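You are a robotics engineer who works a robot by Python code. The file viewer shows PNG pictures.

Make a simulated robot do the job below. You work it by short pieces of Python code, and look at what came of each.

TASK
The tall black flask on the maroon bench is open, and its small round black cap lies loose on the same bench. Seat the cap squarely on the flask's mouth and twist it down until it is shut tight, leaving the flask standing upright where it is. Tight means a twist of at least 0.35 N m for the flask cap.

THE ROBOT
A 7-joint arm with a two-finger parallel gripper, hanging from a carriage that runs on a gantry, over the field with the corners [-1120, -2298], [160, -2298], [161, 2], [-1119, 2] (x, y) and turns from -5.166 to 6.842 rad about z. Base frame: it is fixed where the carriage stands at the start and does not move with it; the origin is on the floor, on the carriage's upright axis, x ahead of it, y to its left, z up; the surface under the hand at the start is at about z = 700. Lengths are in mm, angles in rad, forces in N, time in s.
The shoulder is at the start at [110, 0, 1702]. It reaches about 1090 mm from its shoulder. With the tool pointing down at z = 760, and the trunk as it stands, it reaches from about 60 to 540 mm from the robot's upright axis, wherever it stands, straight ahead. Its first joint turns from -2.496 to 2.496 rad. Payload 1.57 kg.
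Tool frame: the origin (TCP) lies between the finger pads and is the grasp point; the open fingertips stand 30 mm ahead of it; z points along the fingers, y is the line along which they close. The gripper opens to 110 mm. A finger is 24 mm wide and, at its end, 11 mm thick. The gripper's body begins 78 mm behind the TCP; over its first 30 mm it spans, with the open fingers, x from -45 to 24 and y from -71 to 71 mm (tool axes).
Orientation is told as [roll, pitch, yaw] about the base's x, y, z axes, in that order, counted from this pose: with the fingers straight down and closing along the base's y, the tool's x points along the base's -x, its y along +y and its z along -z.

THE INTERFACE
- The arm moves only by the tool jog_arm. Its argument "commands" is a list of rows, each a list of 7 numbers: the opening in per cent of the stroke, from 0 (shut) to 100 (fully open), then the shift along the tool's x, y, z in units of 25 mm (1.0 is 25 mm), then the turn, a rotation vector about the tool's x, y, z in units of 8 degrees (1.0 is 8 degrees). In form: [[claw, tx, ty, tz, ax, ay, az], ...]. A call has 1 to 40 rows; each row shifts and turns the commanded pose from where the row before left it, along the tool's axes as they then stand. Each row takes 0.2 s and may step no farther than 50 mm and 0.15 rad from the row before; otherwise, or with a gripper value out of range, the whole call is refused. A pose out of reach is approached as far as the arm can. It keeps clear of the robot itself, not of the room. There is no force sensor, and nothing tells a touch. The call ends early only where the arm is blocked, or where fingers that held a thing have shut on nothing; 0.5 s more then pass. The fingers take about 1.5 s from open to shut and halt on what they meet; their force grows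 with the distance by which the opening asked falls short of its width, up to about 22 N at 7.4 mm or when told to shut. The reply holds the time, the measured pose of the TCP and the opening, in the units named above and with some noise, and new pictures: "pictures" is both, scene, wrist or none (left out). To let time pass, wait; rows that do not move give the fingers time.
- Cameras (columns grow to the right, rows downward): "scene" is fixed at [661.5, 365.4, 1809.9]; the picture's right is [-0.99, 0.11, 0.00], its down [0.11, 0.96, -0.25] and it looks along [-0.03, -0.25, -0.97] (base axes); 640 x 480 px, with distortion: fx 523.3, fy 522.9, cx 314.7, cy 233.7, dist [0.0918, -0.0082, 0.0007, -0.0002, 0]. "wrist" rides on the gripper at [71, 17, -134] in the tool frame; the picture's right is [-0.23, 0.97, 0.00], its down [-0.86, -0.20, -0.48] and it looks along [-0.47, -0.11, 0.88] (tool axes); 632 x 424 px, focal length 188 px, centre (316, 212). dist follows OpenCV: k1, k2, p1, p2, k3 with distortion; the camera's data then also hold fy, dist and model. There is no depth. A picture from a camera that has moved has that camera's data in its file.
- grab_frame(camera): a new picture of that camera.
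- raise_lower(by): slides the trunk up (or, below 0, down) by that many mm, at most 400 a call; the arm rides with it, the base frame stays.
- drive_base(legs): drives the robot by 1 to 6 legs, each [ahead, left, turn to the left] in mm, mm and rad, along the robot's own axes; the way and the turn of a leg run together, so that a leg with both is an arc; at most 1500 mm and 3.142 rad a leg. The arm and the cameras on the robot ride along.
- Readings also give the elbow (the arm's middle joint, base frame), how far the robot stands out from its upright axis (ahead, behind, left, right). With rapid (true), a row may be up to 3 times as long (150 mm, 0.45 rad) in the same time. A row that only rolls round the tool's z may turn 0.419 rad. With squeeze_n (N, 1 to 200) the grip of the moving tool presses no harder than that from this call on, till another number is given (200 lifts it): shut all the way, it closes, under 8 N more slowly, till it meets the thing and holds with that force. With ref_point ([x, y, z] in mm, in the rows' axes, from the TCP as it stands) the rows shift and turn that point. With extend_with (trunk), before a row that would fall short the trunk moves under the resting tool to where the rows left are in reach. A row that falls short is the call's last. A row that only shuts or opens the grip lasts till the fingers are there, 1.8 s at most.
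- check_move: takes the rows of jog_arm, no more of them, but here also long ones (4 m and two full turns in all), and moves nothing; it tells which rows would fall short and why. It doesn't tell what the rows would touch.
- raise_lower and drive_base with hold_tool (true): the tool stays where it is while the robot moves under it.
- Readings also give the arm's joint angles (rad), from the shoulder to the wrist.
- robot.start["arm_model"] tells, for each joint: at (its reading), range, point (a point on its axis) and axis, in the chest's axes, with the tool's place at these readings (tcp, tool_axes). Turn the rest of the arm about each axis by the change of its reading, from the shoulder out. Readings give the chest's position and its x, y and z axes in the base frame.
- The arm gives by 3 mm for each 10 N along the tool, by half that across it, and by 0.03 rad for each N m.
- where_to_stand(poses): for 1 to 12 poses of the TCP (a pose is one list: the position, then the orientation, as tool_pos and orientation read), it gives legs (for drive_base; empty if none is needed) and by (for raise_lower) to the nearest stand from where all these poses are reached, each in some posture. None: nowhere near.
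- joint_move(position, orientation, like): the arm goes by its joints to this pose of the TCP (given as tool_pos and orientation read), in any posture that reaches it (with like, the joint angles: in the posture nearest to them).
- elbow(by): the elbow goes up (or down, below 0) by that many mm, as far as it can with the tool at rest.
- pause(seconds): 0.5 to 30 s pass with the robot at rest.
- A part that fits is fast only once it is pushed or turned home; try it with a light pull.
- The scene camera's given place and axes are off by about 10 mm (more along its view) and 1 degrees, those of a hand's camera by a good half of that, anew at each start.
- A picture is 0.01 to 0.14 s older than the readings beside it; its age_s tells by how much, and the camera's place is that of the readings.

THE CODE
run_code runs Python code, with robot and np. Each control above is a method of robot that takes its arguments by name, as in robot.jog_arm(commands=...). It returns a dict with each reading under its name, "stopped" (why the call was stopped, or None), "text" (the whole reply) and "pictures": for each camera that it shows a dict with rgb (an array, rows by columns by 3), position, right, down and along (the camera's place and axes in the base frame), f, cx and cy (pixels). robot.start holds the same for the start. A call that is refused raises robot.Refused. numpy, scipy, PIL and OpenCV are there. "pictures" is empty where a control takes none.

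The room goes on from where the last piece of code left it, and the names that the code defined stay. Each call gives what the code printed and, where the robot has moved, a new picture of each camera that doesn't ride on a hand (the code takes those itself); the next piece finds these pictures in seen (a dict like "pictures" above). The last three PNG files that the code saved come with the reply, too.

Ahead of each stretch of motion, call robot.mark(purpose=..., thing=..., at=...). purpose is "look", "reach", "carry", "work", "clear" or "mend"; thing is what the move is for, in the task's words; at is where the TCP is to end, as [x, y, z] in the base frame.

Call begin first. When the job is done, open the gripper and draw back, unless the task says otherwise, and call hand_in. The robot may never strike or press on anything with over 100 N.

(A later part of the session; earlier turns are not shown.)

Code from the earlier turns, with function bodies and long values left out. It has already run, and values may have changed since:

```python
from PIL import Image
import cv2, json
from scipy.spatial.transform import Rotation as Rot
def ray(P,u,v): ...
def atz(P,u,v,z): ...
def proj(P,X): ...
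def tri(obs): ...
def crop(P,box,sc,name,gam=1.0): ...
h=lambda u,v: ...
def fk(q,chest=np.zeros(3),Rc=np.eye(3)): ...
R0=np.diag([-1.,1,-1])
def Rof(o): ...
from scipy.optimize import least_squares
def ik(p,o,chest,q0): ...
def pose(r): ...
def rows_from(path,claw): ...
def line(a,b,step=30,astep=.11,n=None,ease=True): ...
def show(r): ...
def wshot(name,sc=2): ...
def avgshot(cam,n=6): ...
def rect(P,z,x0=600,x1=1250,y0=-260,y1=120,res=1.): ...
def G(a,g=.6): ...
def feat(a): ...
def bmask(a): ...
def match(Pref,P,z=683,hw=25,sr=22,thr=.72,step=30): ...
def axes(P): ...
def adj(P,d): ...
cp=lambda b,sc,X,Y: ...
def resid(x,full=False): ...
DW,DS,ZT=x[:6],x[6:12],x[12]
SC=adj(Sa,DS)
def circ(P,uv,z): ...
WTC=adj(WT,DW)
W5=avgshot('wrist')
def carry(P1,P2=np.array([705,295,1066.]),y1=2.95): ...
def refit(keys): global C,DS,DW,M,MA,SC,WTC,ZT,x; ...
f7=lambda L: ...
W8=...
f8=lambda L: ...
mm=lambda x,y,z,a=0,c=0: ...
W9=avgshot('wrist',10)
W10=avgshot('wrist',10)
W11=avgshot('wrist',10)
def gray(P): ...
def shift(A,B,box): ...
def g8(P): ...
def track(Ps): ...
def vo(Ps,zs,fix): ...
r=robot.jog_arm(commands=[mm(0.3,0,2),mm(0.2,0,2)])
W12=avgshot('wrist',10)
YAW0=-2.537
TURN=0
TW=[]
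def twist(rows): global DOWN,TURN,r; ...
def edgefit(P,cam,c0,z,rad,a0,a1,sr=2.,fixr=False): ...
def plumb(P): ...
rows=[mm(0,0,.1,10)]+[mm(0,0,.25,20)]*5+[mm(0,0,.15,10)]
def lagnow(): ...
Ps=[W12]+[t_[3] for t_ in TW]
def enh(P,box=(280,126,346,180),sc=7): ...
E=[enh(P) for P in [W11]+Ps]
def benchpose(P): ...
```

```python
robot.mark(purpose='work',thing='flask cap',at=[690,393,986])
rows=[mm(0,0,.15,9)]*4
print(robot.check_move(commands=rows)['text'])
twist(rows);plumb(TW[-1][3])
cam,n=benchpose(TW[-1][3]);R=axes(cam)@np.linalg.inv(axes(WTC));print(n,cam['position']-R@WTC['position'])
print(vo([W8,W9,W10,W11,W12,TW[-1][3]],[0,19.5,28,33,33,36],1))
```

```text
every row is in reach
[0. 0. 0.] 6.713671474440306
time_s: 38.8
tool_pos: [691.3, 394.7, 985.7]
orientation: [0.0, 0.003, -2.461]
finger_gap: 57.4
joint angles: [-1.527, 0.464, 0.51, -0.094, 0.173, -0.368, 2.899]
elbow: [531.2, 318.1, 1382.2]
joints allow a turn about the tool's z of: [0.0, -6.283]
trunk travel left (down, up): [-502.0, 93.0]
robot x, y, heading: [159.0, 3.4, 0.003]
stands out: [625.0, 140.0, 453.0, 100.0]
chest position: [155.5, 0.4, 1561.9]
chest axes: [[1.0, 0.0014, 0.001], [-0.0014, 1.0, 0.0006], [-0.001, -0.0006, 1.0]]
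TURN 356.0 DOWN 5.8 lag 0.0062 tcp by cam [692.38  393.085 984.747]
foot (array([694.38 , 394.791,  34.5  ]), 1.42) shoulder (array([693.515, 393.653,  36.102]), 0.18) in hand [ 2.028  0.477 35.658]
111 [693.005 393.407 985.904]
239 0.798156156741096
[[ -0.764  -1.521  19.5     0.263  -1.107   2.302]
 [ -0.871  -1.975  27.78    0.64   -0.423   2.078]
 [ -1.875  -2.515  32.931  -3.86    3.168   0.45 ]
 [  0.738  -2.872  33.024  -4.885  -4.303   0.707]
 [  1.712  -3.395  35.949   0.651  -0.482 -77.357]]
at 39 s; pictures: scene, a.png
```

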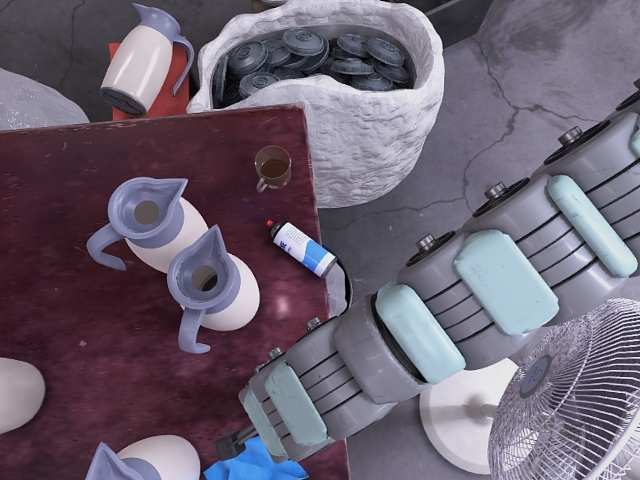

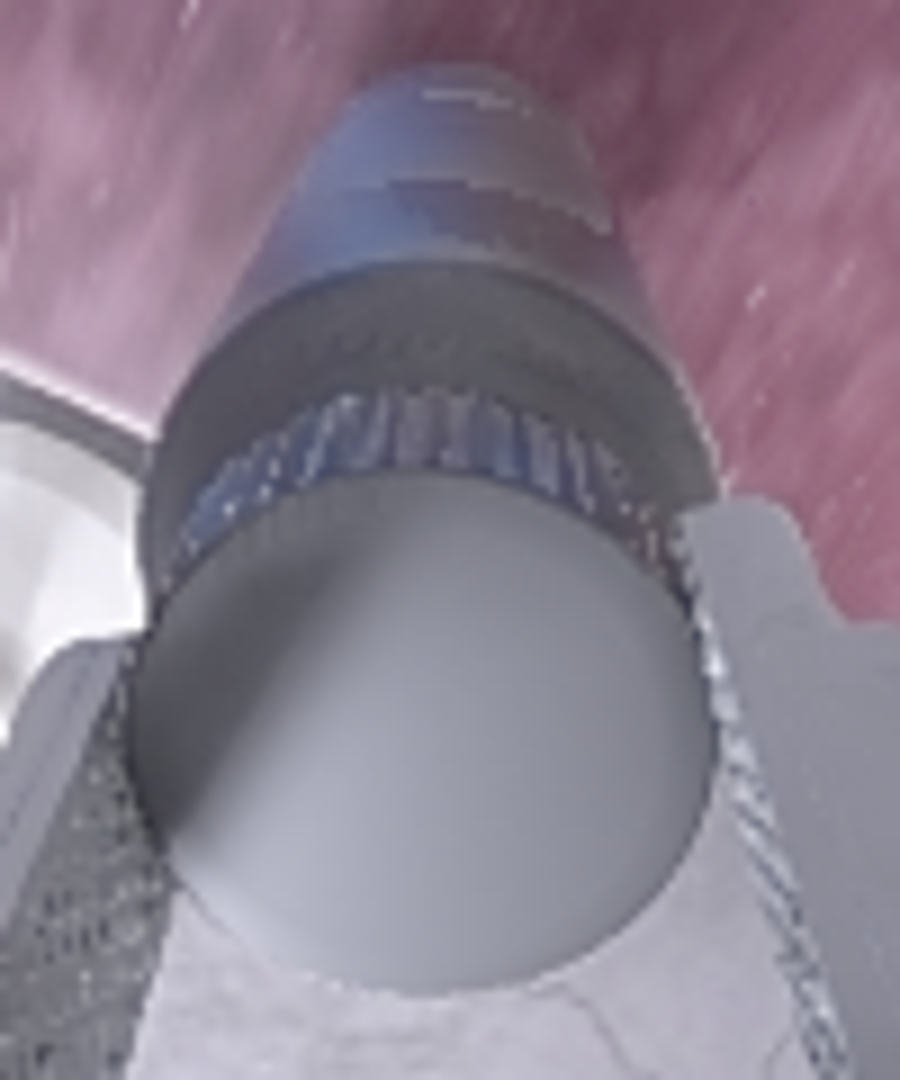

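```python
def feat2(a):
    g=np.log(np.clip(a,1,255).mean(2)+10).astype(np.float32)
    return cv2.GaussianBlur(g,(0,0),1.5)-cv2.GaussianBlur(g,(0,0),5)
feat_old=feat
def relpose(Pref,P):
    global feat
    feat=feat2
    ref=adj(Pref,DW);cam=adj(P,DW)
    for it in range(2):
        m=match(ref,cam,z=ZT,sr=6,step=10,hw=16,thr=.8)
        X=np.array([atz(ref,*a,ZT) for a,b in m.values()]);uv=np.array([b for a,b in m.values()])
        o=least_squares(lambda e:np.r_[(proj(adj(cam,e),X)-uv).ravel()/.1,e/np.r_[[3]*3,[.003]*3]],np.zeros(6),loss='soft_l1',x_scale='jac');cam=adj(cam,o.x)
    feat=feat_old
    T=lambda c:c['position']-axes(c)@np.linalg.inv(axes(WTC))@WTC['position']
    Y=lambda c:Rot.from_matrix(axes(c)@np.linalg.inv(axes(WTC))@R0).as_euler('xyz')
    return len(m),T(cam)-T(ref),Y(cam)*1000,Y(ref)*1000,round(float(np.median(abs(o.fun))),2)
Ps=[W12]+[t_[3] for t_ in TW]
for ri in(0,4,3):
    print('ref',ri)
    for i,P in enumerate(Ps):
        if i!=ri:
            try:print(i,relpose(Ps[ri],P))
            except Exception as e:print(i,e)
```

```text
ref 0
1 (323, array([-1.619,  1.23 , -2.298]), array([ -10.286,   -0.733, 1657.434]), array([    2.014,    -1.004, -2536.844]), 0.41)
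2 (92, array([-2.955,  0.094, -2.505]), array([   0.199,   -1.158, -437.227]), array([    2.014,    -1.004, -2536.844]), 0.35)
3 (246, array([-1.967,  1.517, -2.417]), array([    0.579,     1.14 , -1307.565]), array([    2.014,    -1.004, -2536.844]), 0.47)
4 (328, array([ 0.109,  2.079, -2.424]), array([   -2.182,    -4.891, -1831.689]), array([    2.014,    -1.004, -2536.844]), 0.35)
5 (458, array([ 0.357,  0.819, -3.12 ]), array([   -2.998,     3.361, -2458.236]), array([    2.014,    -1.004, -2536.844]), 0.29)
ref 4
0 (316, array([-0.706, -2.147,  2.302]), array([    3.124,     5.288, -2535.673]), array([    1.404,    -2.119, -1830.418]), 0.37)
1 (499, array([0.328, 0.349, 2.053]), array([  -6.99 ,   -0.743, 1656.87 ]), array([    1.404,    -2.119, -1830.418]), 0.3)
2 (59, array([-1.76 , -1.09 ,  0.252]), array([  -0.902,   -2.183, -437.76 ]), array([    1.404,    -2.119, -1830.418]), 0.19)
3 (914, array([-0.437,  0.961,  0.341]), array([   -1.047,    -2.467, -1306.079]), array([    1.404,    -2.119, -1830.418]), 0.45)
5 (361, array([ 0.116, -1.154, -0.646]), array([   -1.78 ,     8.011, -2457.076]), array([    1.404,    -2.119, -1830.418]), 0.34)
ref 3
0 (243, array([ 1.417, -1.318,  2.551]), array([    5.342,    -1.748, -2535.214]), array([   -0.215,    -1.977, -1305.694]), 0.72)
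1 (432, array([ 0.704, -0.881,  2.465]), array([  -6.659,   -1.098, 1657.511]), array([   -0.215,    -1.977, -1305.694]), 0.43)
2 (65, array([-1.038, -2.351,  0.158]), array([  -0.149,   -1.188, -437.104]), array([   -0.215,    -1.977, -1305.694]), 0.23)
4 (927, array([ 0.477, -1.04 , -0.368]), array([    1.952,    -0.927, -1830.048]), array([   -0.215,    -1.977, -1305.694]), 0.63)
5 (281, array([ 2.326,  0.117, -0.372]), array([    0.704,    -0.302, -2456.995]), array([   -0.215,    -1.977, -1305.694]), 0.68)
at 39 s; pictures: none, as the robot has not moved
```

```python
robot.mark(purpose='reach',thing='flask cap',at=[690,392.5,986])
rows=[mm(0,0,-3.4),mm(0,0,-3.4),mm(0,0,0,0,70)]+[mm(0,0,0,-a_,70) for a_ in [12]+[23]*9+[14,7]]
print(robot.check_move(commands=rows)['text'])
twist(rows);W13=TW[-1][3]
```

```text
every row is in reach
[0. 0. 0.] 5.370752375421555
time_s: 42.8
tool_pos: [689.7, 392.2, 987.6]
orientation: [-0.004, 0.003, 1.728]
finger_gap: 77.0
joint angles: [-1.306, 0.541, 0.408, -0.192, -0.058, -0.281, -1.197]
elbow: [561.3, 318.1, 1420.1]
joints allow a turn about the tool's z of: [4.189, -2.269]
trunk travel left (down, up): [-502.0, 93.0]
robot x, y, heading: [159.0, 3.4, 0.003]
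stands out: [599.0, 140.0, 454.0, 100.0]
chest position: [156.3, -0.1, 1563.9]
chest axes: [[1.0, 0.0014, 0.0002], [-0.0014, 1.0, 0.0001], [-0.0002, -0.0001, 1.0]]
TURN 116.0 DOWN -1.0000000000000009 lag 0.0064 tcp by cam [689.966 391.39  985.34 ]
at 43 s; pictures: scene, a.png
```

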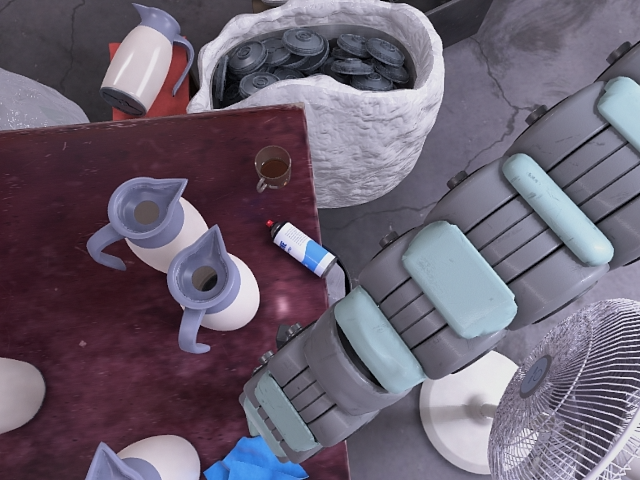

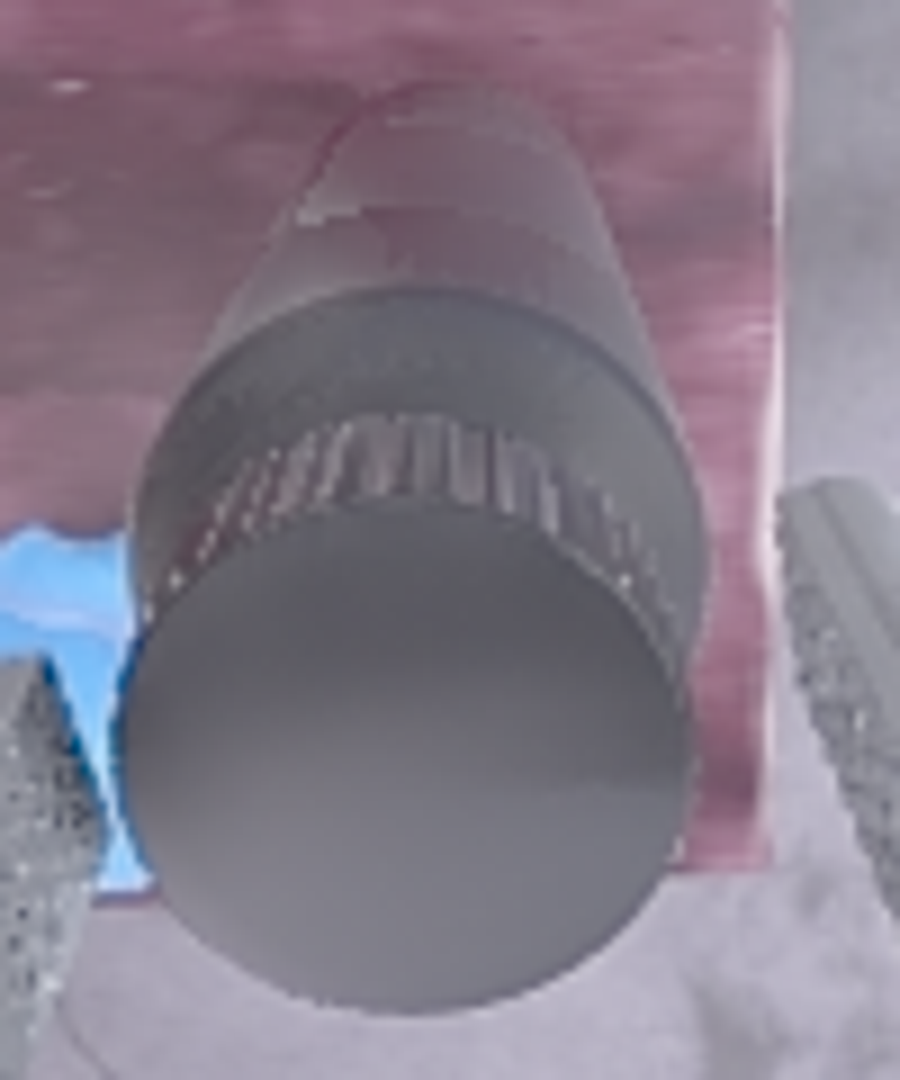

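```python
top13=f8([(122,770),(697,760),(410,501),(415,1016),(190,592),(630,590),(200,938),(622,930)])
for z in(9,10,11,12):print(z,circ(WTC,top13,z),edgefit(W13,WTC,[-2.5,-2],z,28.4,0,6.2))
for P in(W5,W8,W12,Ps[-1]):print(edgefit(P,WTC,[0.3,.3],9,28.4,0,6.2))
plumb(W13)
```

```text
9 (array([-1.828, -1.562, 28.196]), 0.32) (array([-1.509, -2.294, 28.42 ]), 0.32)
10 (array([-2.339, -1.725, 28.389]), 0.32) (array([-1.92 , -2.409, 28.676]), 0.32)
11 (array([-2.851, -1.887, 28.583]), 0.32) (array([-2.373, -2.486, 28.941]), 0.25)
12 (array([-3.363, -2.05 , 28.776]), 0.32) (array([-2.913, -2.785, 29.117]), 0.29)
(array([ 0.36 ,  0.335, 28.884]), 0.2)
(array([ 0.717,  0.325, 28.628]), 0.29)
(array([ 0.747,  0.369, 28.569]), 0.23)
(array([ 0.553,  0.295, 28.684]), 0.28)
foot (array([690.743, 391.762,  34.5  ]), 0.57) shoulder (array([691.78 , 392.233,  35.739]), 0.1) in hand [-0.538 -1.842 35.445]
at 43 s; pictures: none, as the robot has not moved
```

```python
robot.mark(purpose='reach',thing='flask cap',at=[691.5,394.3,985])
twist([mm(-1.8,-2.1,2,0,70),mm(0,0,0,0,0),mm(0,0,0,0,0)]);W14=TW[-1][3]
print(edgefit(W14,WTC,[0,0],8.5,28.6,0,6.2));plumb(W14)
if 56<r['finger_gap']<59:
    robot.mark(purpose='work',thing='flask cap',at=[691,394,984])
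    twist([mm(0.3,0.3,3.7),mm(0.3,0.3,3.6)]+[mm(0,0,.07,8)]*3)
    while lagnow()<.011 and not r['stopped'] and TURN<235:
        twist([mm(0,0,.07,8)]*3)
```

```text
[0. 0. 0.] 2.638532215284104
time_s: 44.2
tool_pos: [691.2, 394.8, 984.0]
orientation: [-0.004, -0.003, 1.727]
finger_gap: 56.7
joint angles: [-1.293, 0.538, 0.398, -0.188, -0.038, -0.281, -1.201]
elbow: [564.1, 319.8, 1420.2]
joints allow a turn about the tool's z of: [4.189, -2.269]
trunk travel left (down, up): [-502.0, 93.0]
robot x, y, heading: [159.0, 3.4, 0.003]
stands out: [600.0, 140.0, 455.0, 100.0]
chest position: [156.2, -0.2, 1564.1]
chest axes: [[1.0, 0.0015, 0.0], [-0.0015, 1.0, 0.0], [0.0, 0.0, 1.0]]
TURN 116.0 DOWN 0.9999999999999991 lag 0.0054 tcp by cam [692.312 394.56  982.813]
(array([-0.947,  0.041, 28.934]), 0.21)
foot (array([691.935, 392.585,  34.5  ]), 0.43) shoulder (array([691.993, 393.444,  35.611]), 0.1) in hand [ 1.259  0.75  35.557]
[0. 0. 0.] 4.927306534817063
time_s: 45.6
tool_pos: [693.2, 395.8, 985.4]
orientation: [-0.002, -0.006, 1.315]
finger_gap: 56.7
joint angles: [-1.358, 0.518, 0.429, -0.161, 0.019, -0.304, -0.827]
elbow: [552.9, 320.0, 1406.0]
joints allow a turn about the tool's z of: [3.84, -2.443]
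trunk travel left (down, up): [-502.0, 93.0]
robot x, y, heading: [159.0, 3.4, 0.003]
stands out: [603.0, 139.0, 455.0, 100.0]
chest position: [155.2, 1.4, 1563.6]
chest axes: [[1.0, 0.0014, 0.0011], [-0.0014, 1.0, 0.0007], [-0.0011, -0.0007, 1.0]]
TURN 140.0 DOWN 8.510000000000002 lag 0.0123 tcp by cam [694.519 397.026 983.142]
at 46 s; pictures: scene, a.png
```

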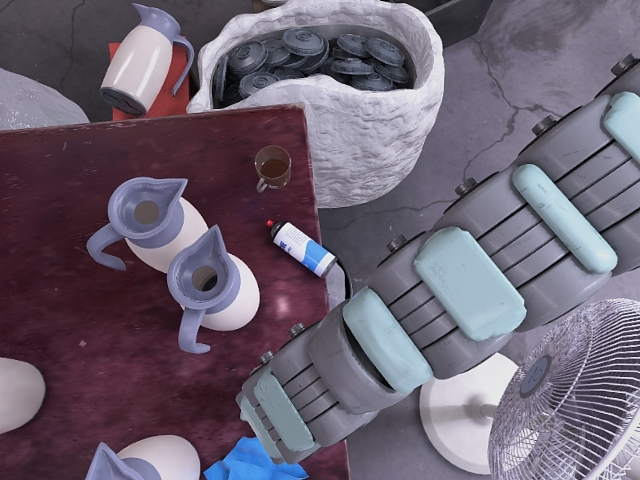

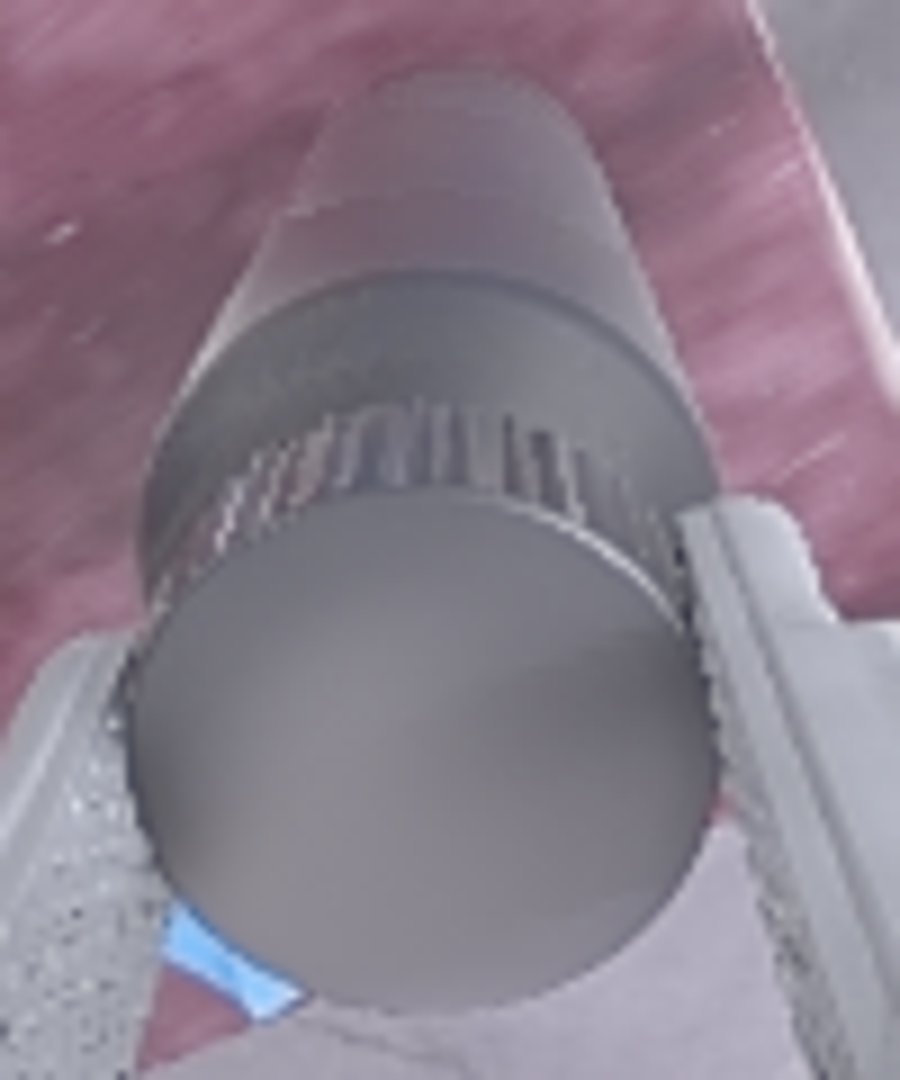

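```python
plumb(TW[-1][3]);W15=TW[-1][3]
robot.mark(purpose='work',thing='flask cap',at=[691,394,984])
twist([mm(1.2,.5,.05,8),mm(1.2,.4,.05,8)]);plumb(TW[-1][3])
print(edgefit(TW[-1][3],WTC,[0,0],8.5,28.6,0,6.2))
```

```text
foot (array([693.227, 395.194,  34.5  ]), 1.02) shoulder (array([691.202, 391.543,  33.646]), 1.21) in hand [ 1.447  0.867 35.365]
[0. 0. 0.] 5.851496703309365
time_s: 46.6
tool_pos: [690.7, 393.9, 983.7]
orientation: [-0.001, -0.005, 1.028]
finger_gap: 56.7
joint angles: [-1.428, 0.508, 0.469, -0.145, 0.045, -0.319, -0.562]
elbow: [546.9, 319.0, 1403.1]
joints allow a turn about the tool's z of: [3.491, -2.967]
trunk travel left (down, up): [-502.0, 93.0]
robot x, y, heading: [159.0, 3.5, 0.003]
stands out: [599.0, 140.0, 453.0, 100.0]
chest position: [155.7, 1.1, 1561.3]
chest axes: [[1.0, 0.0015, 0.0009], [-0.0015, 1.0, 0.0006], [-0.0009, -0.0006, 1.0]]
TURN 156.0 DOWN 8.610000000000001 lag 0.0045 tcp by cam [691.704 394.508 983.497]
foot (array([690.406, 393.112,  34.5  ]), 1.34) shoulder (array([692.227, 394.947,  37.089]), 0.26) in hand [ 0.009 -0.153 36.652]
(array([-1.111,  0.095, 28.994]), 0.34)
at 47 s; pictures: scene, a.png
```

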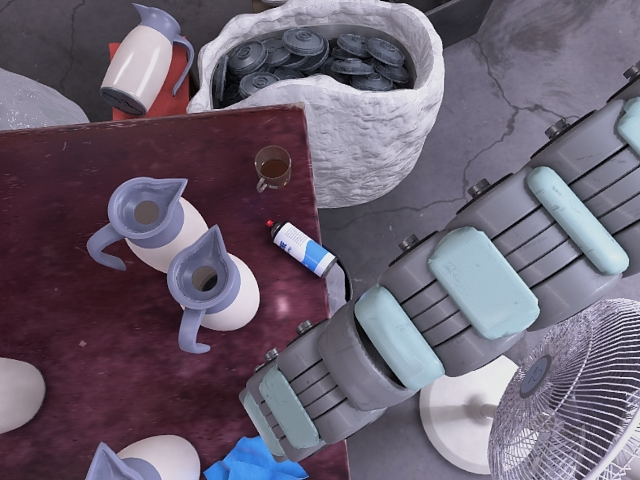

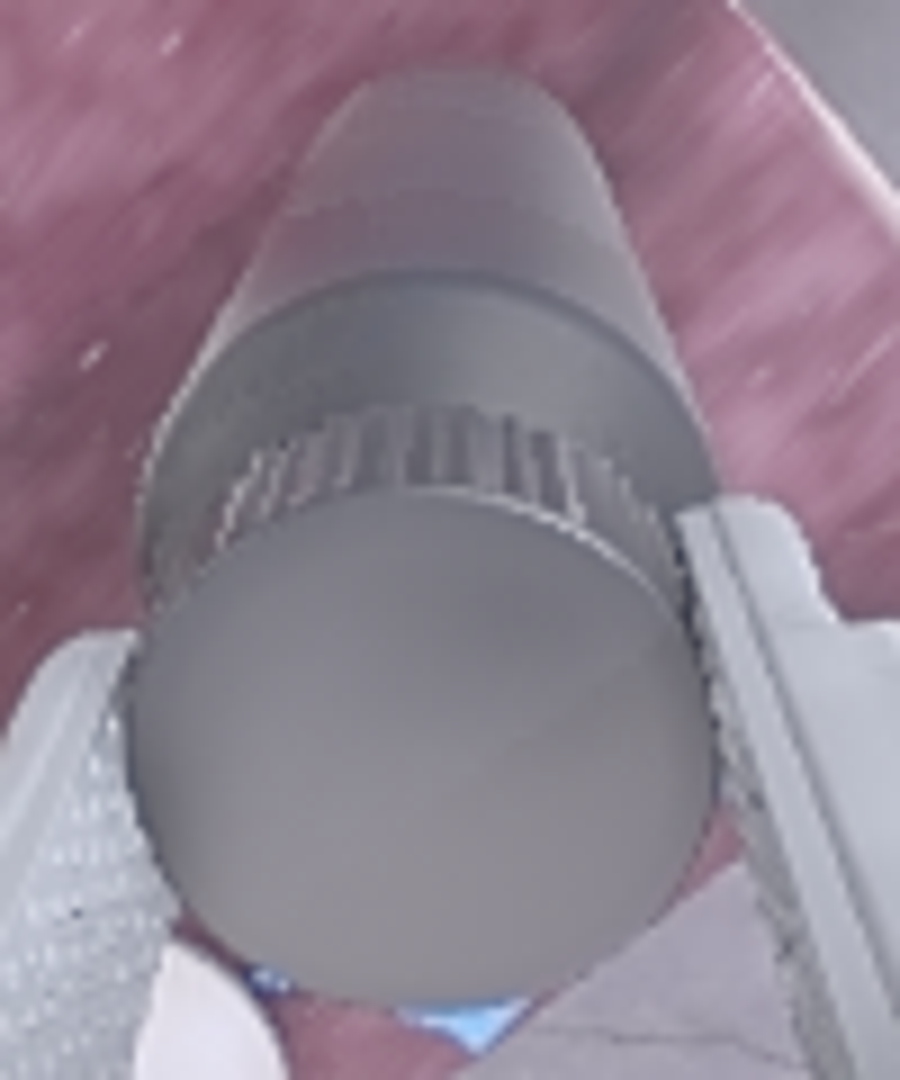

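```python
robot.mark(purpose='work',thing='flask cap',at=[691,394,983])
while lagnow()<.013 and not r['stopped'] and TURN<245:
    twist([mm(0,0,.08,10)]*3)
```

```text
[0. 0. 0.] 7.048518080000283
time_s: 47.5
tool_pos: [692.0, 393.2, 984.2]
orientation: [-0.001, -0.009, 0.505]
finger_gap: 56.7
joint angles: [-1.475, 0.49, 0.49, -0.124, 0.096, -0.337, -0.058]
elbow: [538.2, 319.2, 1394.4]
joints allow a turn about the tool's z of: [2.967, -3.491]
trunk travel left (down, up): [-502.0, 93.0]
robot x, y, heading: [159.0, 3.5, 0.003]
stands out: [600.0, 139.0, 453.0, 100.0]
chest position: [155.9, 1.3, 1561.4]
chest axes: [[1.0, 0.0015, 0.0012], [-0.0015, 1.0, 0.0009], [-0.0012, -0.0009, 1.0]]
TURN 186.0 DOWN 8.850000000000001 lag 0.0051 tcp by cam [693.433 393.703 981.995]
[0. 0. 0.] 7.5405919852786125
time_s: 48.5
tool_pos: [691.6, 394.2, 983.4]
orientation: [0.0, -0.006, -0.015]
finger_gap: 56.7
joint angles: [-1.496, 0.476, 0.494, -0.108, 0.131, -0.354, 0.464]
elbow: [533.1, 319.5, 1389.2]
joints allow a turn about the tool's z of: [2.443, -4.014]
trunk travel left (down, up): [-502.0, 93.0]
robot x, y, heading: [159.0, 3.5, 0.003]
stands out: [601.0, 139.0, 454.0, 100.0]
chest position: [155.9, 1.2, 1561.3]
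chest axes: [[1.0, 0.0015, 0.0012], [-0.0015, 1.0, 0.0008], [-0.0012, -0.0008, 1.0]]
TURN 216.0 DOWN 9.090000000000002 lag 0.0087 tcp by cam [693.776 394.101 983.097]
[0. 0. 0.] 3.4965168460543112
time_s: 49.4
tool_pos: [691.5, 394.6, 984.3]
orientation: [-0.003, -0.007, -0.539]
finger_gap: 56.7
joint angles: [-1.51, 0.469, 0.497, -0.099, 0.147, -0.361, 0.99]
elbow: [531.8, 318.2, 1384.8]
joints allow a turn about the tool's z of: [1.92, -4.538]
trunk travel left (down, up): [-502.0, 93.0]
robot x, y, heading: [159.0, 3.4, 0.003]
stands out: [601.0, 139.0, 468.0, 100.0]
chest position: [155.8, 1.1, 1561.4]
chest axes: [[1.0, 0.0014, 0.001], [-0.0014, 1.0, 0.0006], [-0.001, -0.0006, 1.0]]
TURN 246.0 DOWN 9.330000000000002 lag 0.0083 tcp by cam [692.718 393.895 982.465]
at 49 s; pictures: scene, a.png
```

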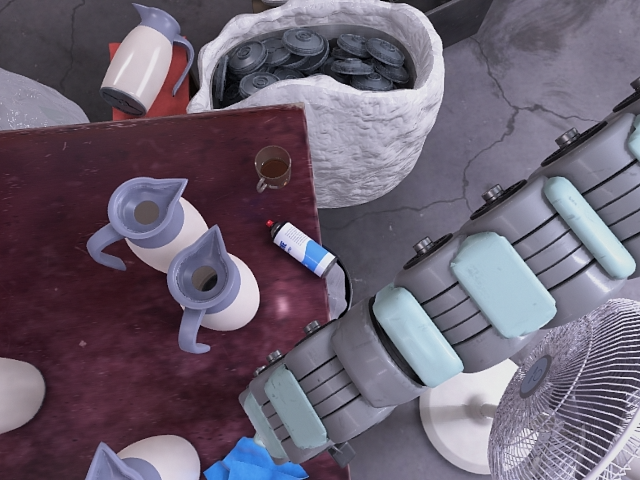

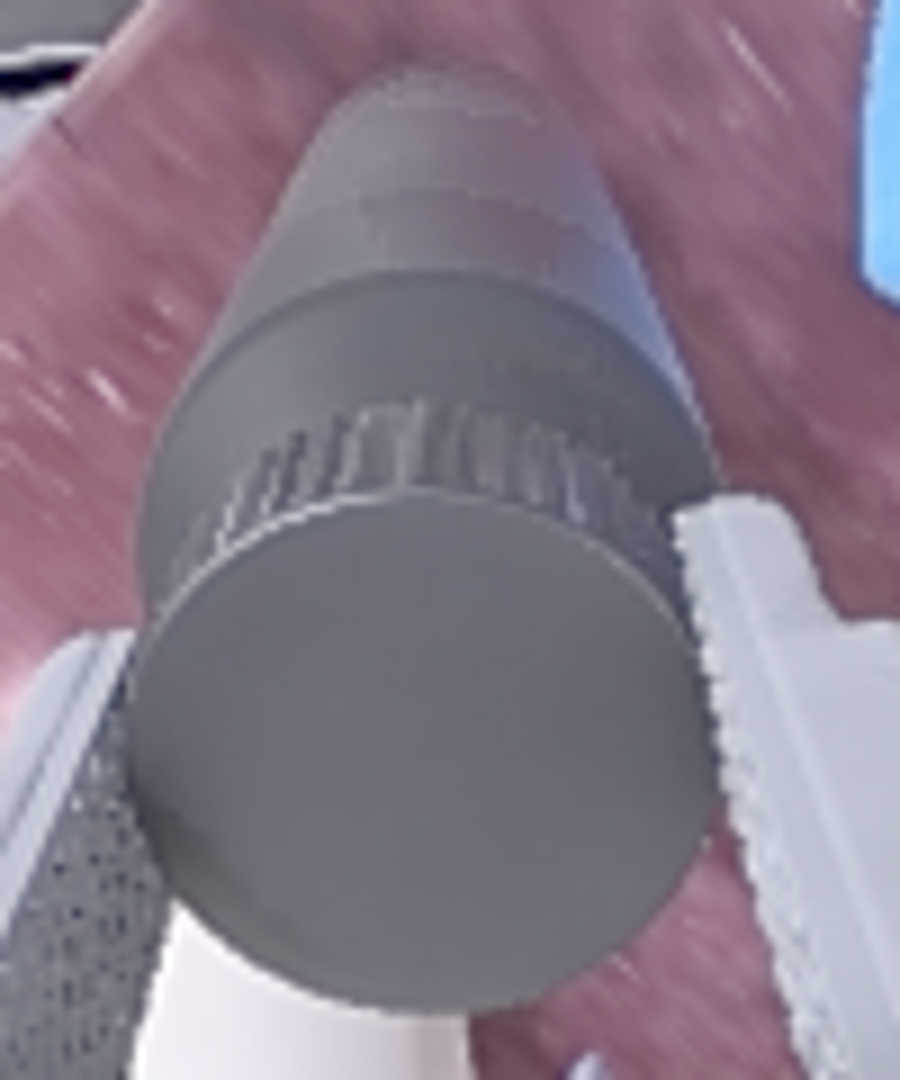

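```python
for i,t_ in enumerate(TW):print(i,t_[0],round(t_[1],1),t_[2]['tool_pos'],t_[2]['orientation'])
PP=[t_[3] for t_ in TW]
for i,j in[(0,6),(0,5),(1,11),(6,7),(7,8),(8,9),(9,10),(10,11),(6,8),(7,9),(8,10),(9,11),(0,7),(1,10)]:
    try:
        a_=relpose(PP[i],PP[j]);b_=relpose(PP[j],PP[i]);print(i,j,a_[0],a_[1],-b_[1],a_[4])
    except Exception as e:print(i,j,e)
```

```text
0 120.0 1.0 [690.3, 394.0, 987.9] [-0.008, -0.003, 1.656]
1 240.0 2.5 [688.5, 393.2, 987.1] [-0.004, 0.0, -0.439]
2 290.0 4.9 [688.4, 394.8, 986.7] [-0.001, 0.0, -1.308]
3 320.0 5.2 [690.8, 394.2, 986.8] [0.0, -0.003, -1.831]
4 356.0 5.8 [691.3, 394.7, 985.7] [0.0, 0.003, -2.461]
5 116.0 -1.0 [689.7, 392.2, 987.6] [-0.004, 0.003, 1.728]
6 116.0 1.0 [691.2, 394.8, 984.0] [-0.004, -0.003, 1.727]
7 140.0 8.5 [693.2, 395.8, 985.4] [-0.002, -0.006, 1.315]
8 156.0 8.6 [690.7, 393.9, 983.7] [-0.001, -0.005, 1.028]
9 186.0 8.9 [692.0, 393.2, 984.2] [-0.001, -0.009, 0.505]
10 216.0 9.1 [691.6, 394.2, 983.4] [0.0, -0.006, -0.015]
11 246.0 9.3 [691.5, 394.6, 984.3] [-0.003, -0.007, -0.539]
0 6 899 [ 0.527  0.853 -3.562] [ 0.489  0.876 -3.516] 0.36
0 5 906 [-0.909 -1.029 -0.749] [-0.919 -0.992 -0.683] 0.34
1 11 114 [ 3.433  1.485 -2.298] [ 3.54   1.491 -2.281] 0.29
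6 7 810 [2.67  0.838 0.081] [2.671 0.896 0.017] 0.26
7 8 676 [-2.972 -1.893  0.287] [-2.98  -1.806  0.135] 0.21
8 9 251 [ 1.201 -0.303 -0.058] [ 1.06  -0.447 -0.189] 0.21
9 10 286 [-0.074  0.635 -0.236] [ 0.001  0.78  -0.231] 0.31
10 11 107 [-0.499  0.233  0.111] [-0.229  0.139  0.069] 0.25
6 8 539 [-0.209 -1.052  0.332] [-0.357 -0.918  0.208] 0.25
7 9 198 [-0.703 -2.704  0.885] [-0.528 -3.26   0.831] 0.2
8 10 195 [ 0.825  0.468 -0.365] [ 0.75   0.401 -0.403] 0.25
9 11 92 [-0.352  0.857 -0.299] [-0.634  1.096 -0.269] 0.24
0 7 822 [ 3.151  1.797 -3.524] [ 3.142  1.813 -3.555] 0.31
1 10 125 [ 4.137  1.492 -2.489] [ 3.721  1.359 -2.404] 0.33
at 49 s; pictures: none, as the robot has not moved
```

```python
robot.mark(purpose='work',thing='flask cap',at=[691,394,983])
def inward(d):
    R=pose(r)[1];v=R.T@np.array([-.42*d,-.22*d,0]);return v[0],v[1]
dx,dy=inward(1.)
twist([mm(dx,dy,1,1.5)]*3+[mm(0,0,0,a_) for a_ in(1.2,1,.8,.6,.4,.3,.2)])
def cmp(i,j):
    A,B=TW[i][3],TW[j][3];a_=relpose(A,B);print('rel',a_[:2],'dyaw mrad',a_[2][2]-a_[3][2],'cmd',-np.radians(TW[j][0]-TW[i][0])*1000,'tilt',a_[2][:2])
    print('cap',shift(A,B,(285,168,340,190)),shift(A,B,(290,224,340,242)))
cmp(-2,-1)
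```

```text
[0. 0. 0.] 6.350518979763477
time_s: 51.6
tool_pos: [691.3, 394.5, 984.2]
orientation: [0.003, -0.01, -0.692]
finger_gap: 56.7
joint angles: [-1.518, 0.469, 0.503, -0.101, 0.147, -0.36, 1.143]
elbow: [527.0, 318.3, 1382.7]
joints allow a turn about the tool's z of: [1.745, -4.712]
trunk travel left (down, up): [-502.0, 93.0]
robot x, y, heading: [159.0, 3.5, 0.003]
stands out: [600.0, 139.0, 476.0, 99.0]
chest position: [156.2, 1.3, 1561.4]
chest axes: [[1.0, 0.0014, 0.0017], [-0.0014, 1.0, 0.001], [-0.0017, -0.001, 1.0]]
TURN 255.0 DOWN 12.330000000000002 lag 0.0124 tcp by cam [693.449 393.399 982.95 ]
rel (77, array([-0.146, -0.073,  0.035])) dyaw mrad -155.58158793437462 cmd -157.07963267948966 tilt [ 2.389 -9.063]
cap (array([-0.262,  0.393]), 0.956) (array([ 0.142, -0.103]), 0.894)
at 52 s; pictures: scene, a.png
```

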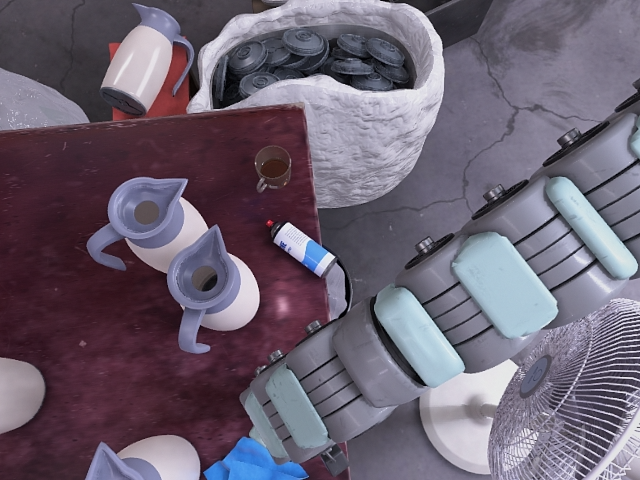

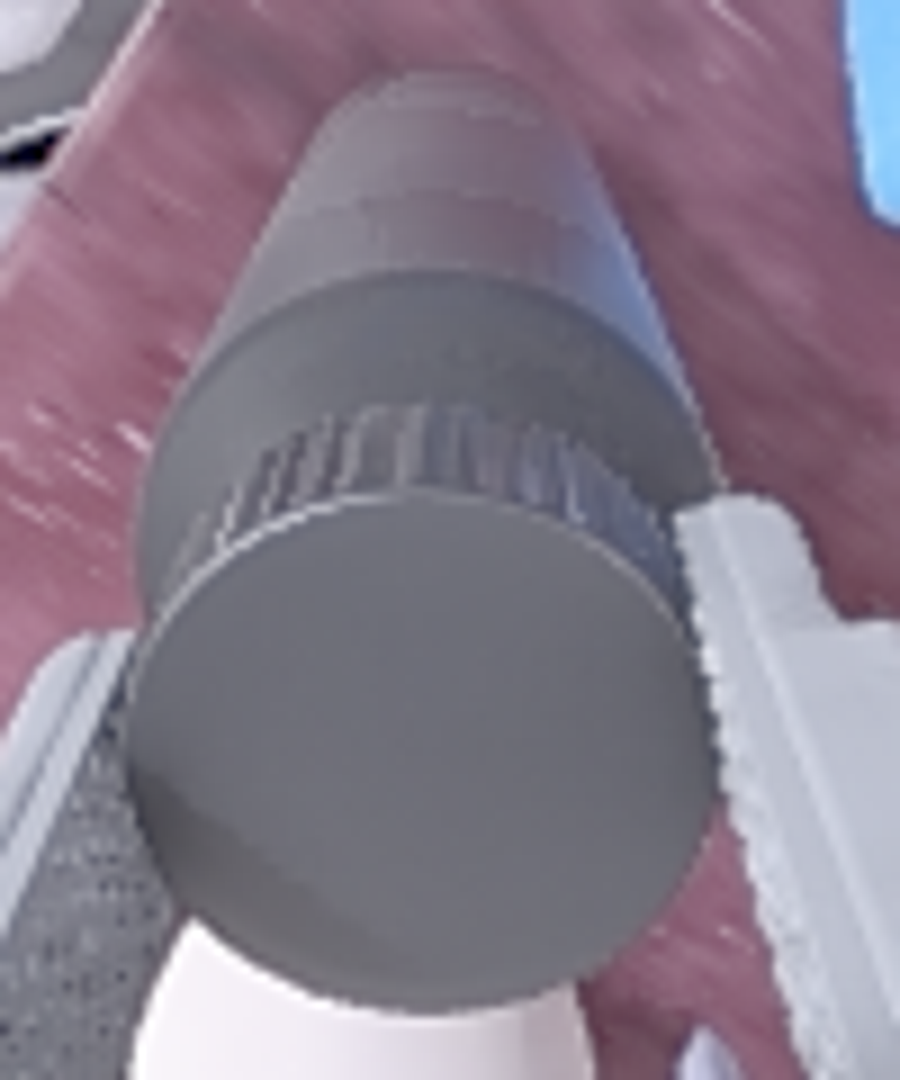

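```python
robot.mark(purpose='work',thing='flask cap',at=[691,394,983])
def level(gain=1.):
    o=r['orientation'];return gain*Rot.from_matrix(Rof(o).T@Rof([-.003,-.003,o[2]])).as_rotvec()[:2]/np.radians(8)
def pressrows(d,n,a_,gain=1.):
    dx,dy=inward(d/n);lv=level(gain)/n;row=mm(dx,dy,d/n,a_);row[4],row[5]=lv;return [[float(v) for v in row]]*n
twist(pressrows(3.5,3,1.2)+[mm(0,0,0,a_) for a_ in(1.2,1,.6,.4,.2)])
cmp(-2,-1);print(edgefit(TW[-1][3],WTC,[0,0],8.5,28.6,0,6.2))
```

```text
[0. 0. 0.] 6.886294649276176
time_s: 53.3
tool_pos: [691.1, 394.3, 984.0]
orientation: [0.005, 0.0, -0.805]
finger_gap: 56.7
joint angles: [-1.517, 0.471, 0.506, -0.105, 0.152, -0.358, 1.244]
elbow: [529.1, 318.5, 1384.7]
joints allow a turn about the tool's z of: [1.745, -4.538]
trunk travel left (down, up): [-502.0, 93.0]
robot x, y, heading: [159.0, 3.5, 0.003]
stands out: [600.0, 139.0, 479.0, 99.0]
chest position: [157.0, 1.0, 1560.9]
chest axes: [[1.0, 0.0014, 0.0022], [-0.0014, 1.0, 0.0012], [-0.0022, -0.0012, 1.0]]
TURN 262.0 DOWN 15.830000000000002 lag 0.0216 tcp by cam [692.809 394.522 982.331]
rel (117, array([0.302, 0.307, 0.063])) dyaw mrad -111.6637058939533 cmd -122.17304763960307 tilt [ 2.508 -0.323]
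cap (array([-0.14 ,  0.219]), 0.979) (array([3.045, 0.982]), 0.899)
(array([-1.346,  0.007, 28.941]), 0.19)
at 53 s; pictures: scene, a.png
```

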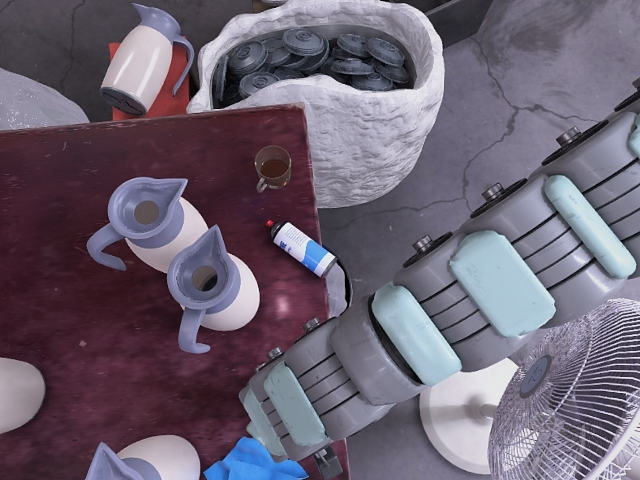

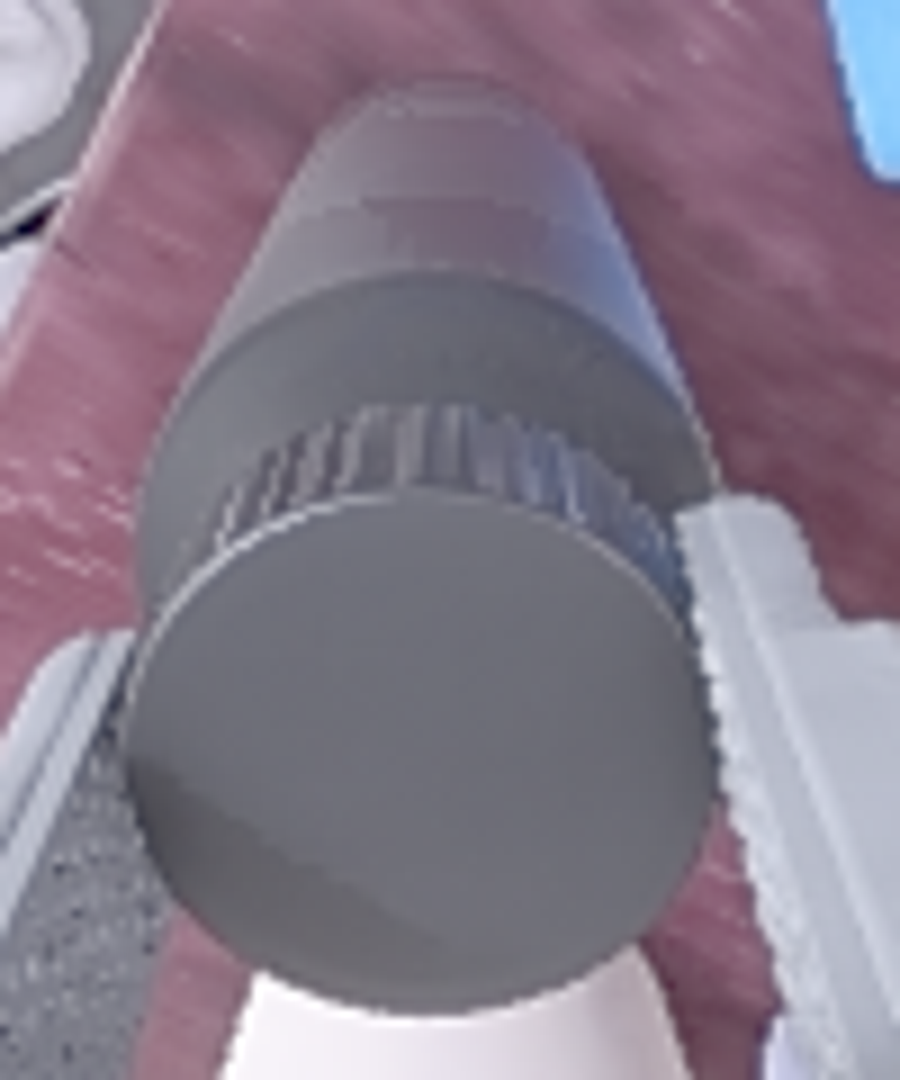

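```python
robot.mark(purpose='work',thing='flask cap',at=[691,394,983])
twist(pressrows(0.09,3,3.,.6)+[mm(0,0,0,a_) for a_ in(2.5,1.7,1,.5,.3)])
cmp(-2,-1);print(edgefit(TW[-1][3],WTC,[0,0],8.5,28.6,0,6.2))
```

```text
[0. 0. 0.] 4.515849312587721
time_s: 55.1
tool_pos: [689.6, 395.9, 983.7]
orientation: [0.005, 0.001, -1.07]
finger_gap: 56.7
joint angles: [-1.517, 0.469, 0.503, -0.101, 0.159, -0.361, 1.513]
elbow: [529.3, 315.3, 1381.9]
joints allow a turn about the tool's z of: [1.396, -5.061]
trunk travel left (down, up): [-502.0, 93.0]
robot x, y, heading: [159.0, 3.5, 0.003]
stands out: [600.0, 139.0, 487.0, 99.0]
chest position: [156.9, 1.3, 1561.0]
chest axes: [[1.0, 0.0015, 0.002], [-0.0015, 1.0, 0.0016], [-0.002, -0.0016, 1.0]]
TURN 277.0 DOWN 15.920000000000002 lag 0.0184 tcp by cam [692.09  396.178 981.763]
rel (181, array([-0.638,  1.633, -0.237])) dyaw mrad -264.4423897508656 cmd -261.79938779914943 tilt [ 2.61  -0.487]
Traceback (most recent call last):
  File "code46", line 4, in <module>
    cmp(-2,-1);print(edgefit(TW[-1][3],WTC,[0,0],8.5,28.6,0,6.2))
    ~~~^^^^^^^
  File "code44", line 9, in cmp
    print('cap',shift(A,B,(285,168,340,190)),shift(A,B,(290,224,340,242)))
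                                             ~~~~~^^^^^^^^^^^^^^^^^^^^^^^
  File "code28", line 9, in shift
    cc,wm=cv2.findTransformECC(gray(A)[y0:y1,x0:x1],gray(B),wm,cv2.MOTION_TRANSLATION,(3,100,1e-6),None,3);return wm[:,2]-[x0,y0],round(cc,3)
          ~~~~~~~~~~~~~~~~~~~~^^^^^^^^^^^^^^^^^^^^^^^^^^^^^^^^^^^^^^^^^^^^^^^^^^^^^^^^^^^^^^^^^^^^^^^^^^^^
cv2.error: OpenCV(4.12.0) /io/opencv/modules/video/src/ecc.cpp:589: error: (-7:Iterations do not converge) The algorithm stopped before its convergence. The correlation is going to be minimized. Images may be uncorrelated or non-overlapped in function 'findTransformECC'
at 55 s; pictures: scene, a.png
```

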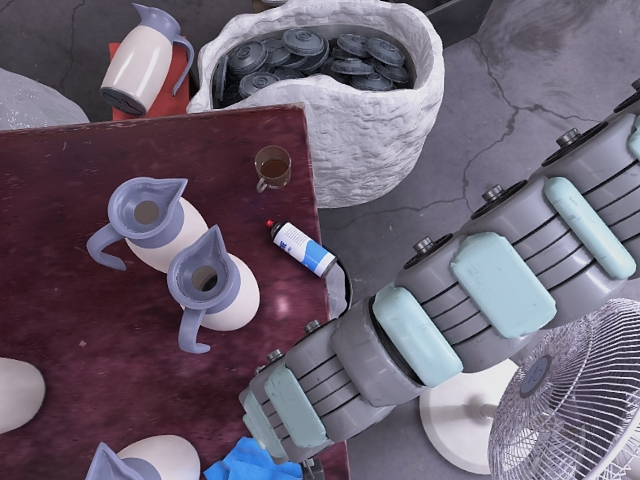

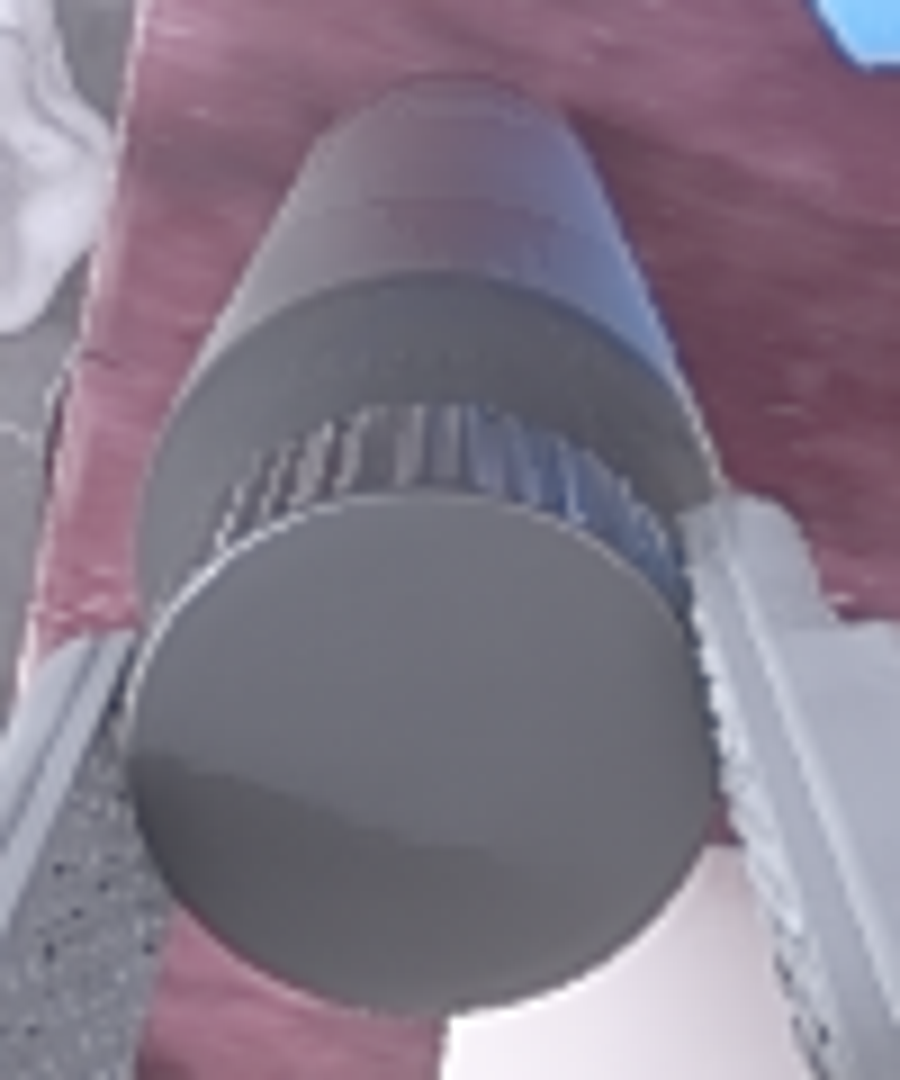

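```python
rs=[t_[2] for t_ in TW];keep=r
seq={7:[mm(0.3,0.3,3.7),mm(0.3,0.3,3.6)]+[mm(0,0,.07,8)]*3,8:[mm(1.2,.5,.05,8),mm(1.2,.4,.05,8)]}
for k in(9,10,11):seq[k]=[mm(0,0,.08,10)]*3
r=rs[11];dx,dy=inward(1.);seq[12]=[mm(dx,dy,1,1.5)]*3+[mm(0,0,0,4.5)]
r=rs[12];seq[13]=pressrows(3.5,3,1.2)+[mm(0,0,0,3.4)]
r=rs[13];seq[14]=pressrows(0.09,3,3.,.6)+[mm(0,0,0,6)]
r=keep
pc,Rc=pose(rs[6])
for k in range(7,15):
    for row in seq[k]:
        pc=pc+Rc@np.array(row[1:4])*25;Rc=Rc@Rot.from_rotvec(np.array(row[4:])*np.radians(8)).as_matrix()
    rr=rs[k];pm,Rm=pose(rr);e=np.r_[pm-pc,Rot.from_matrix(Rm@Rc.T).as_rotvec()];e0=e.copy()
    w=Rot.from_matrix(np.array(rr['chest axes']).T@np.array(rs[6]['chest axes'])).as_rotvec()
    e-=np.r_[np.cross(w,pm-rr['chest position']),w]
    q=np.array(rr['joint angles']);P_,R_,_=fk(q);J=np.zeros((6,7))
    for i in range(7):
        d=np.zeros(7);d[i]=1e-5;P2_,R2_,_=fk(q+d);J[:,i]=np.r_[P2_-P_,Rot.from_matrix(R2_@R_.T).as_rotvec()]/1e-5
    dq=np.linalg.solve(J[:,1:],e);print(k,e0[:3],e0[3:]*1000,'dq2..7 mrad',(dq*1000).round(1),'Nm',round(-dq[-1]/.03,2))
print(pc,Rot.from_matrix(Rc@R0).as_euler('xyz'))
```

```text
7 [2.473 1.659 8.914] [1.689 0.001 6.882] dq2..7 mrad [  7.7   2.7  -1.2 -20.5  -3.6   0.1] Nm -0.0
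8 [1.605 1.735 7.327] [ 0.182  0.049 -0.864] dq2..7 mrad [  6.7   1.4  -0.9 -20.   -3.    9.3] Nm -0.31
9 [2.904 1.034 8.067] [-0.105 -4.875 -0.277] dq2..7 mrad [  7.8   2.5  -1.7 -25.8  -0.9   8.2] Nm -0.27
10 [2.504 2.034 7.507] [-3.692 -2.521  3.324] dq2..7 mrad [  6.2  -0.    0.5 -24.   -4.    8.5] Nm -0.28
11 [2.403 2.433 8.647] [-9.765 -0.979  2.905] dq2..7 mrad [  6.8  -2.    2.1 -31.8  -7.4  16.6] Nm -0.55
12 [ 3.471  2.945 11.554] [-7.702 -6.128  7.004] dq2..7 mrad [ 10.7  -0.8  -0.4 -43.1  -4.4  14.2] Nm -0.47
13 [ 4.76   3.461 14.857] [-0.304 -9.394 16.153] dq2..7 mrad [ 15.1   2.9  -3.1 -49.   -1.3  -0.3] Nm 0.01
14 [ 3.299  5.078 14.646] [  3.91  -12.291  12.937] dq2..7 mrad [ 16.7   1.9  -6.2 -50.    3.4   3.2] Nm -0.11
[686.301 390.822 969.054] [-0.008  0.003 -1.083]
at 55 s; pictures: none, as the robot has not moved
```

```python
pc,Rc=pose(rs[6])
for k in range(7,15):
    for row in seq[k]:
        pc=pc+Rc@np.array(row[1:4])*25;Rc=Rc@Rot.from_rotvec(np.array(row[4:])*np.radians(8)).as_matrix()
    rr=rs[k];pm,Rm=pose(rr);e=np.r_[pm-pc,Rot.from_matrix(Rm@Rc.T).as_rotvec()]
    w=Rot.from_matrix(np.array(rr['chest axes']).T@np.array(rs[6]['chest axes'])).as_rotvec()
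    e-=np.r_[np.cross(w,pm-rr['chest position']),w]
    q=np.array(rr['joint angles']);P_,R_,_=fk(q);J=np.zeros((6,7))
    for i in range(7):
        d=np.zeros(7);d[i]=1e-5;P2_,R2_,_=fk(q+d);J[:,i]=np.r_[P2_-P_,Rot.from_matrix(R2_@R_.T).as_rotvec()]/1e-5
    a_=np.linalg.solve(J[:,[0,1,2,3,5,6]],e)
    Cm=np.diag([1,1/3,1/2,1/4,3,1,30.]);b_=Cm@J.T@np.linalg.solve(J@Cm@J.T,e)
    print(k,(a_*1000).round(1),round(-a_[-1]/.03,2),(b_*1000).round(1),round(-b_[-1]/.03,2))
print('joint torques for 50 N',J[2]*.05); c_=J@Cm@J[2];print('pure press response per 15 mm',c_[:3]*15/c_[2],c_[3:]*15000/c_[2])
```

```text
7 [-66.6   0.8  48.1  13.9 -19.7 -35.7] 1.19 [ -0.4   7.7   3.   -1.1 -20.3  -3.7  -0.2] 0.01
8 [-44.7   0.3  30.2  10.6 -15.4 -13.2] 0.44 [ -1.9   6.5   2.6  -0.4 -19.1  -3.5   8.4] -0.28
9 [-42.6  -0.6  28.5  10.3 -14.  -10.5] 0.35 [ -3.6   7.1   4.7  -0.7 -23.6  -2.    6.7] -0.22
10 [-34.   -1.7  20.2  10.7 -15.2  -4.5] 0.15 [ -3.3   5.5   1.9   1.5 -21.7  -5.1   7.3] -0.24
11 [-41.4  -3.8  22.4  15.1 -21.7   2.1] -0.07 [ -4.1   5.8   0.5   3.4 -28.6  -8.8  15.1] -0.5
12 [-55.5  -3.6  31.6  17.  -23.6  -5.3] 0.18 [ -7.5   8.8   3.6   1.9 -37.2  -7.   11.6] -0.39
13 [-64.9  -1.3  40.8  16.9 -23.4 -22.9] 0.76 [ -9.3  12.8   8.3  -0.3 -42.   -4.4  -3.5] 0.12
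14 [-65.2  -0.1  39.9  14.2 -19.1 -18.6] 0.62 [-12.5  13.4   9.2  -2.3 -40.4  -0.9  -1. ] 0.03
joint torques for 50 N [ 0.    49.366  5.747 29.87   0.028  0.026 -0.   ]
pure press response per 15 mm [ 9.278 19.512 15.   ] [ 45.61  -20.924  -1.137]
at 55 s; pictures: none, as the robot has not moved
```

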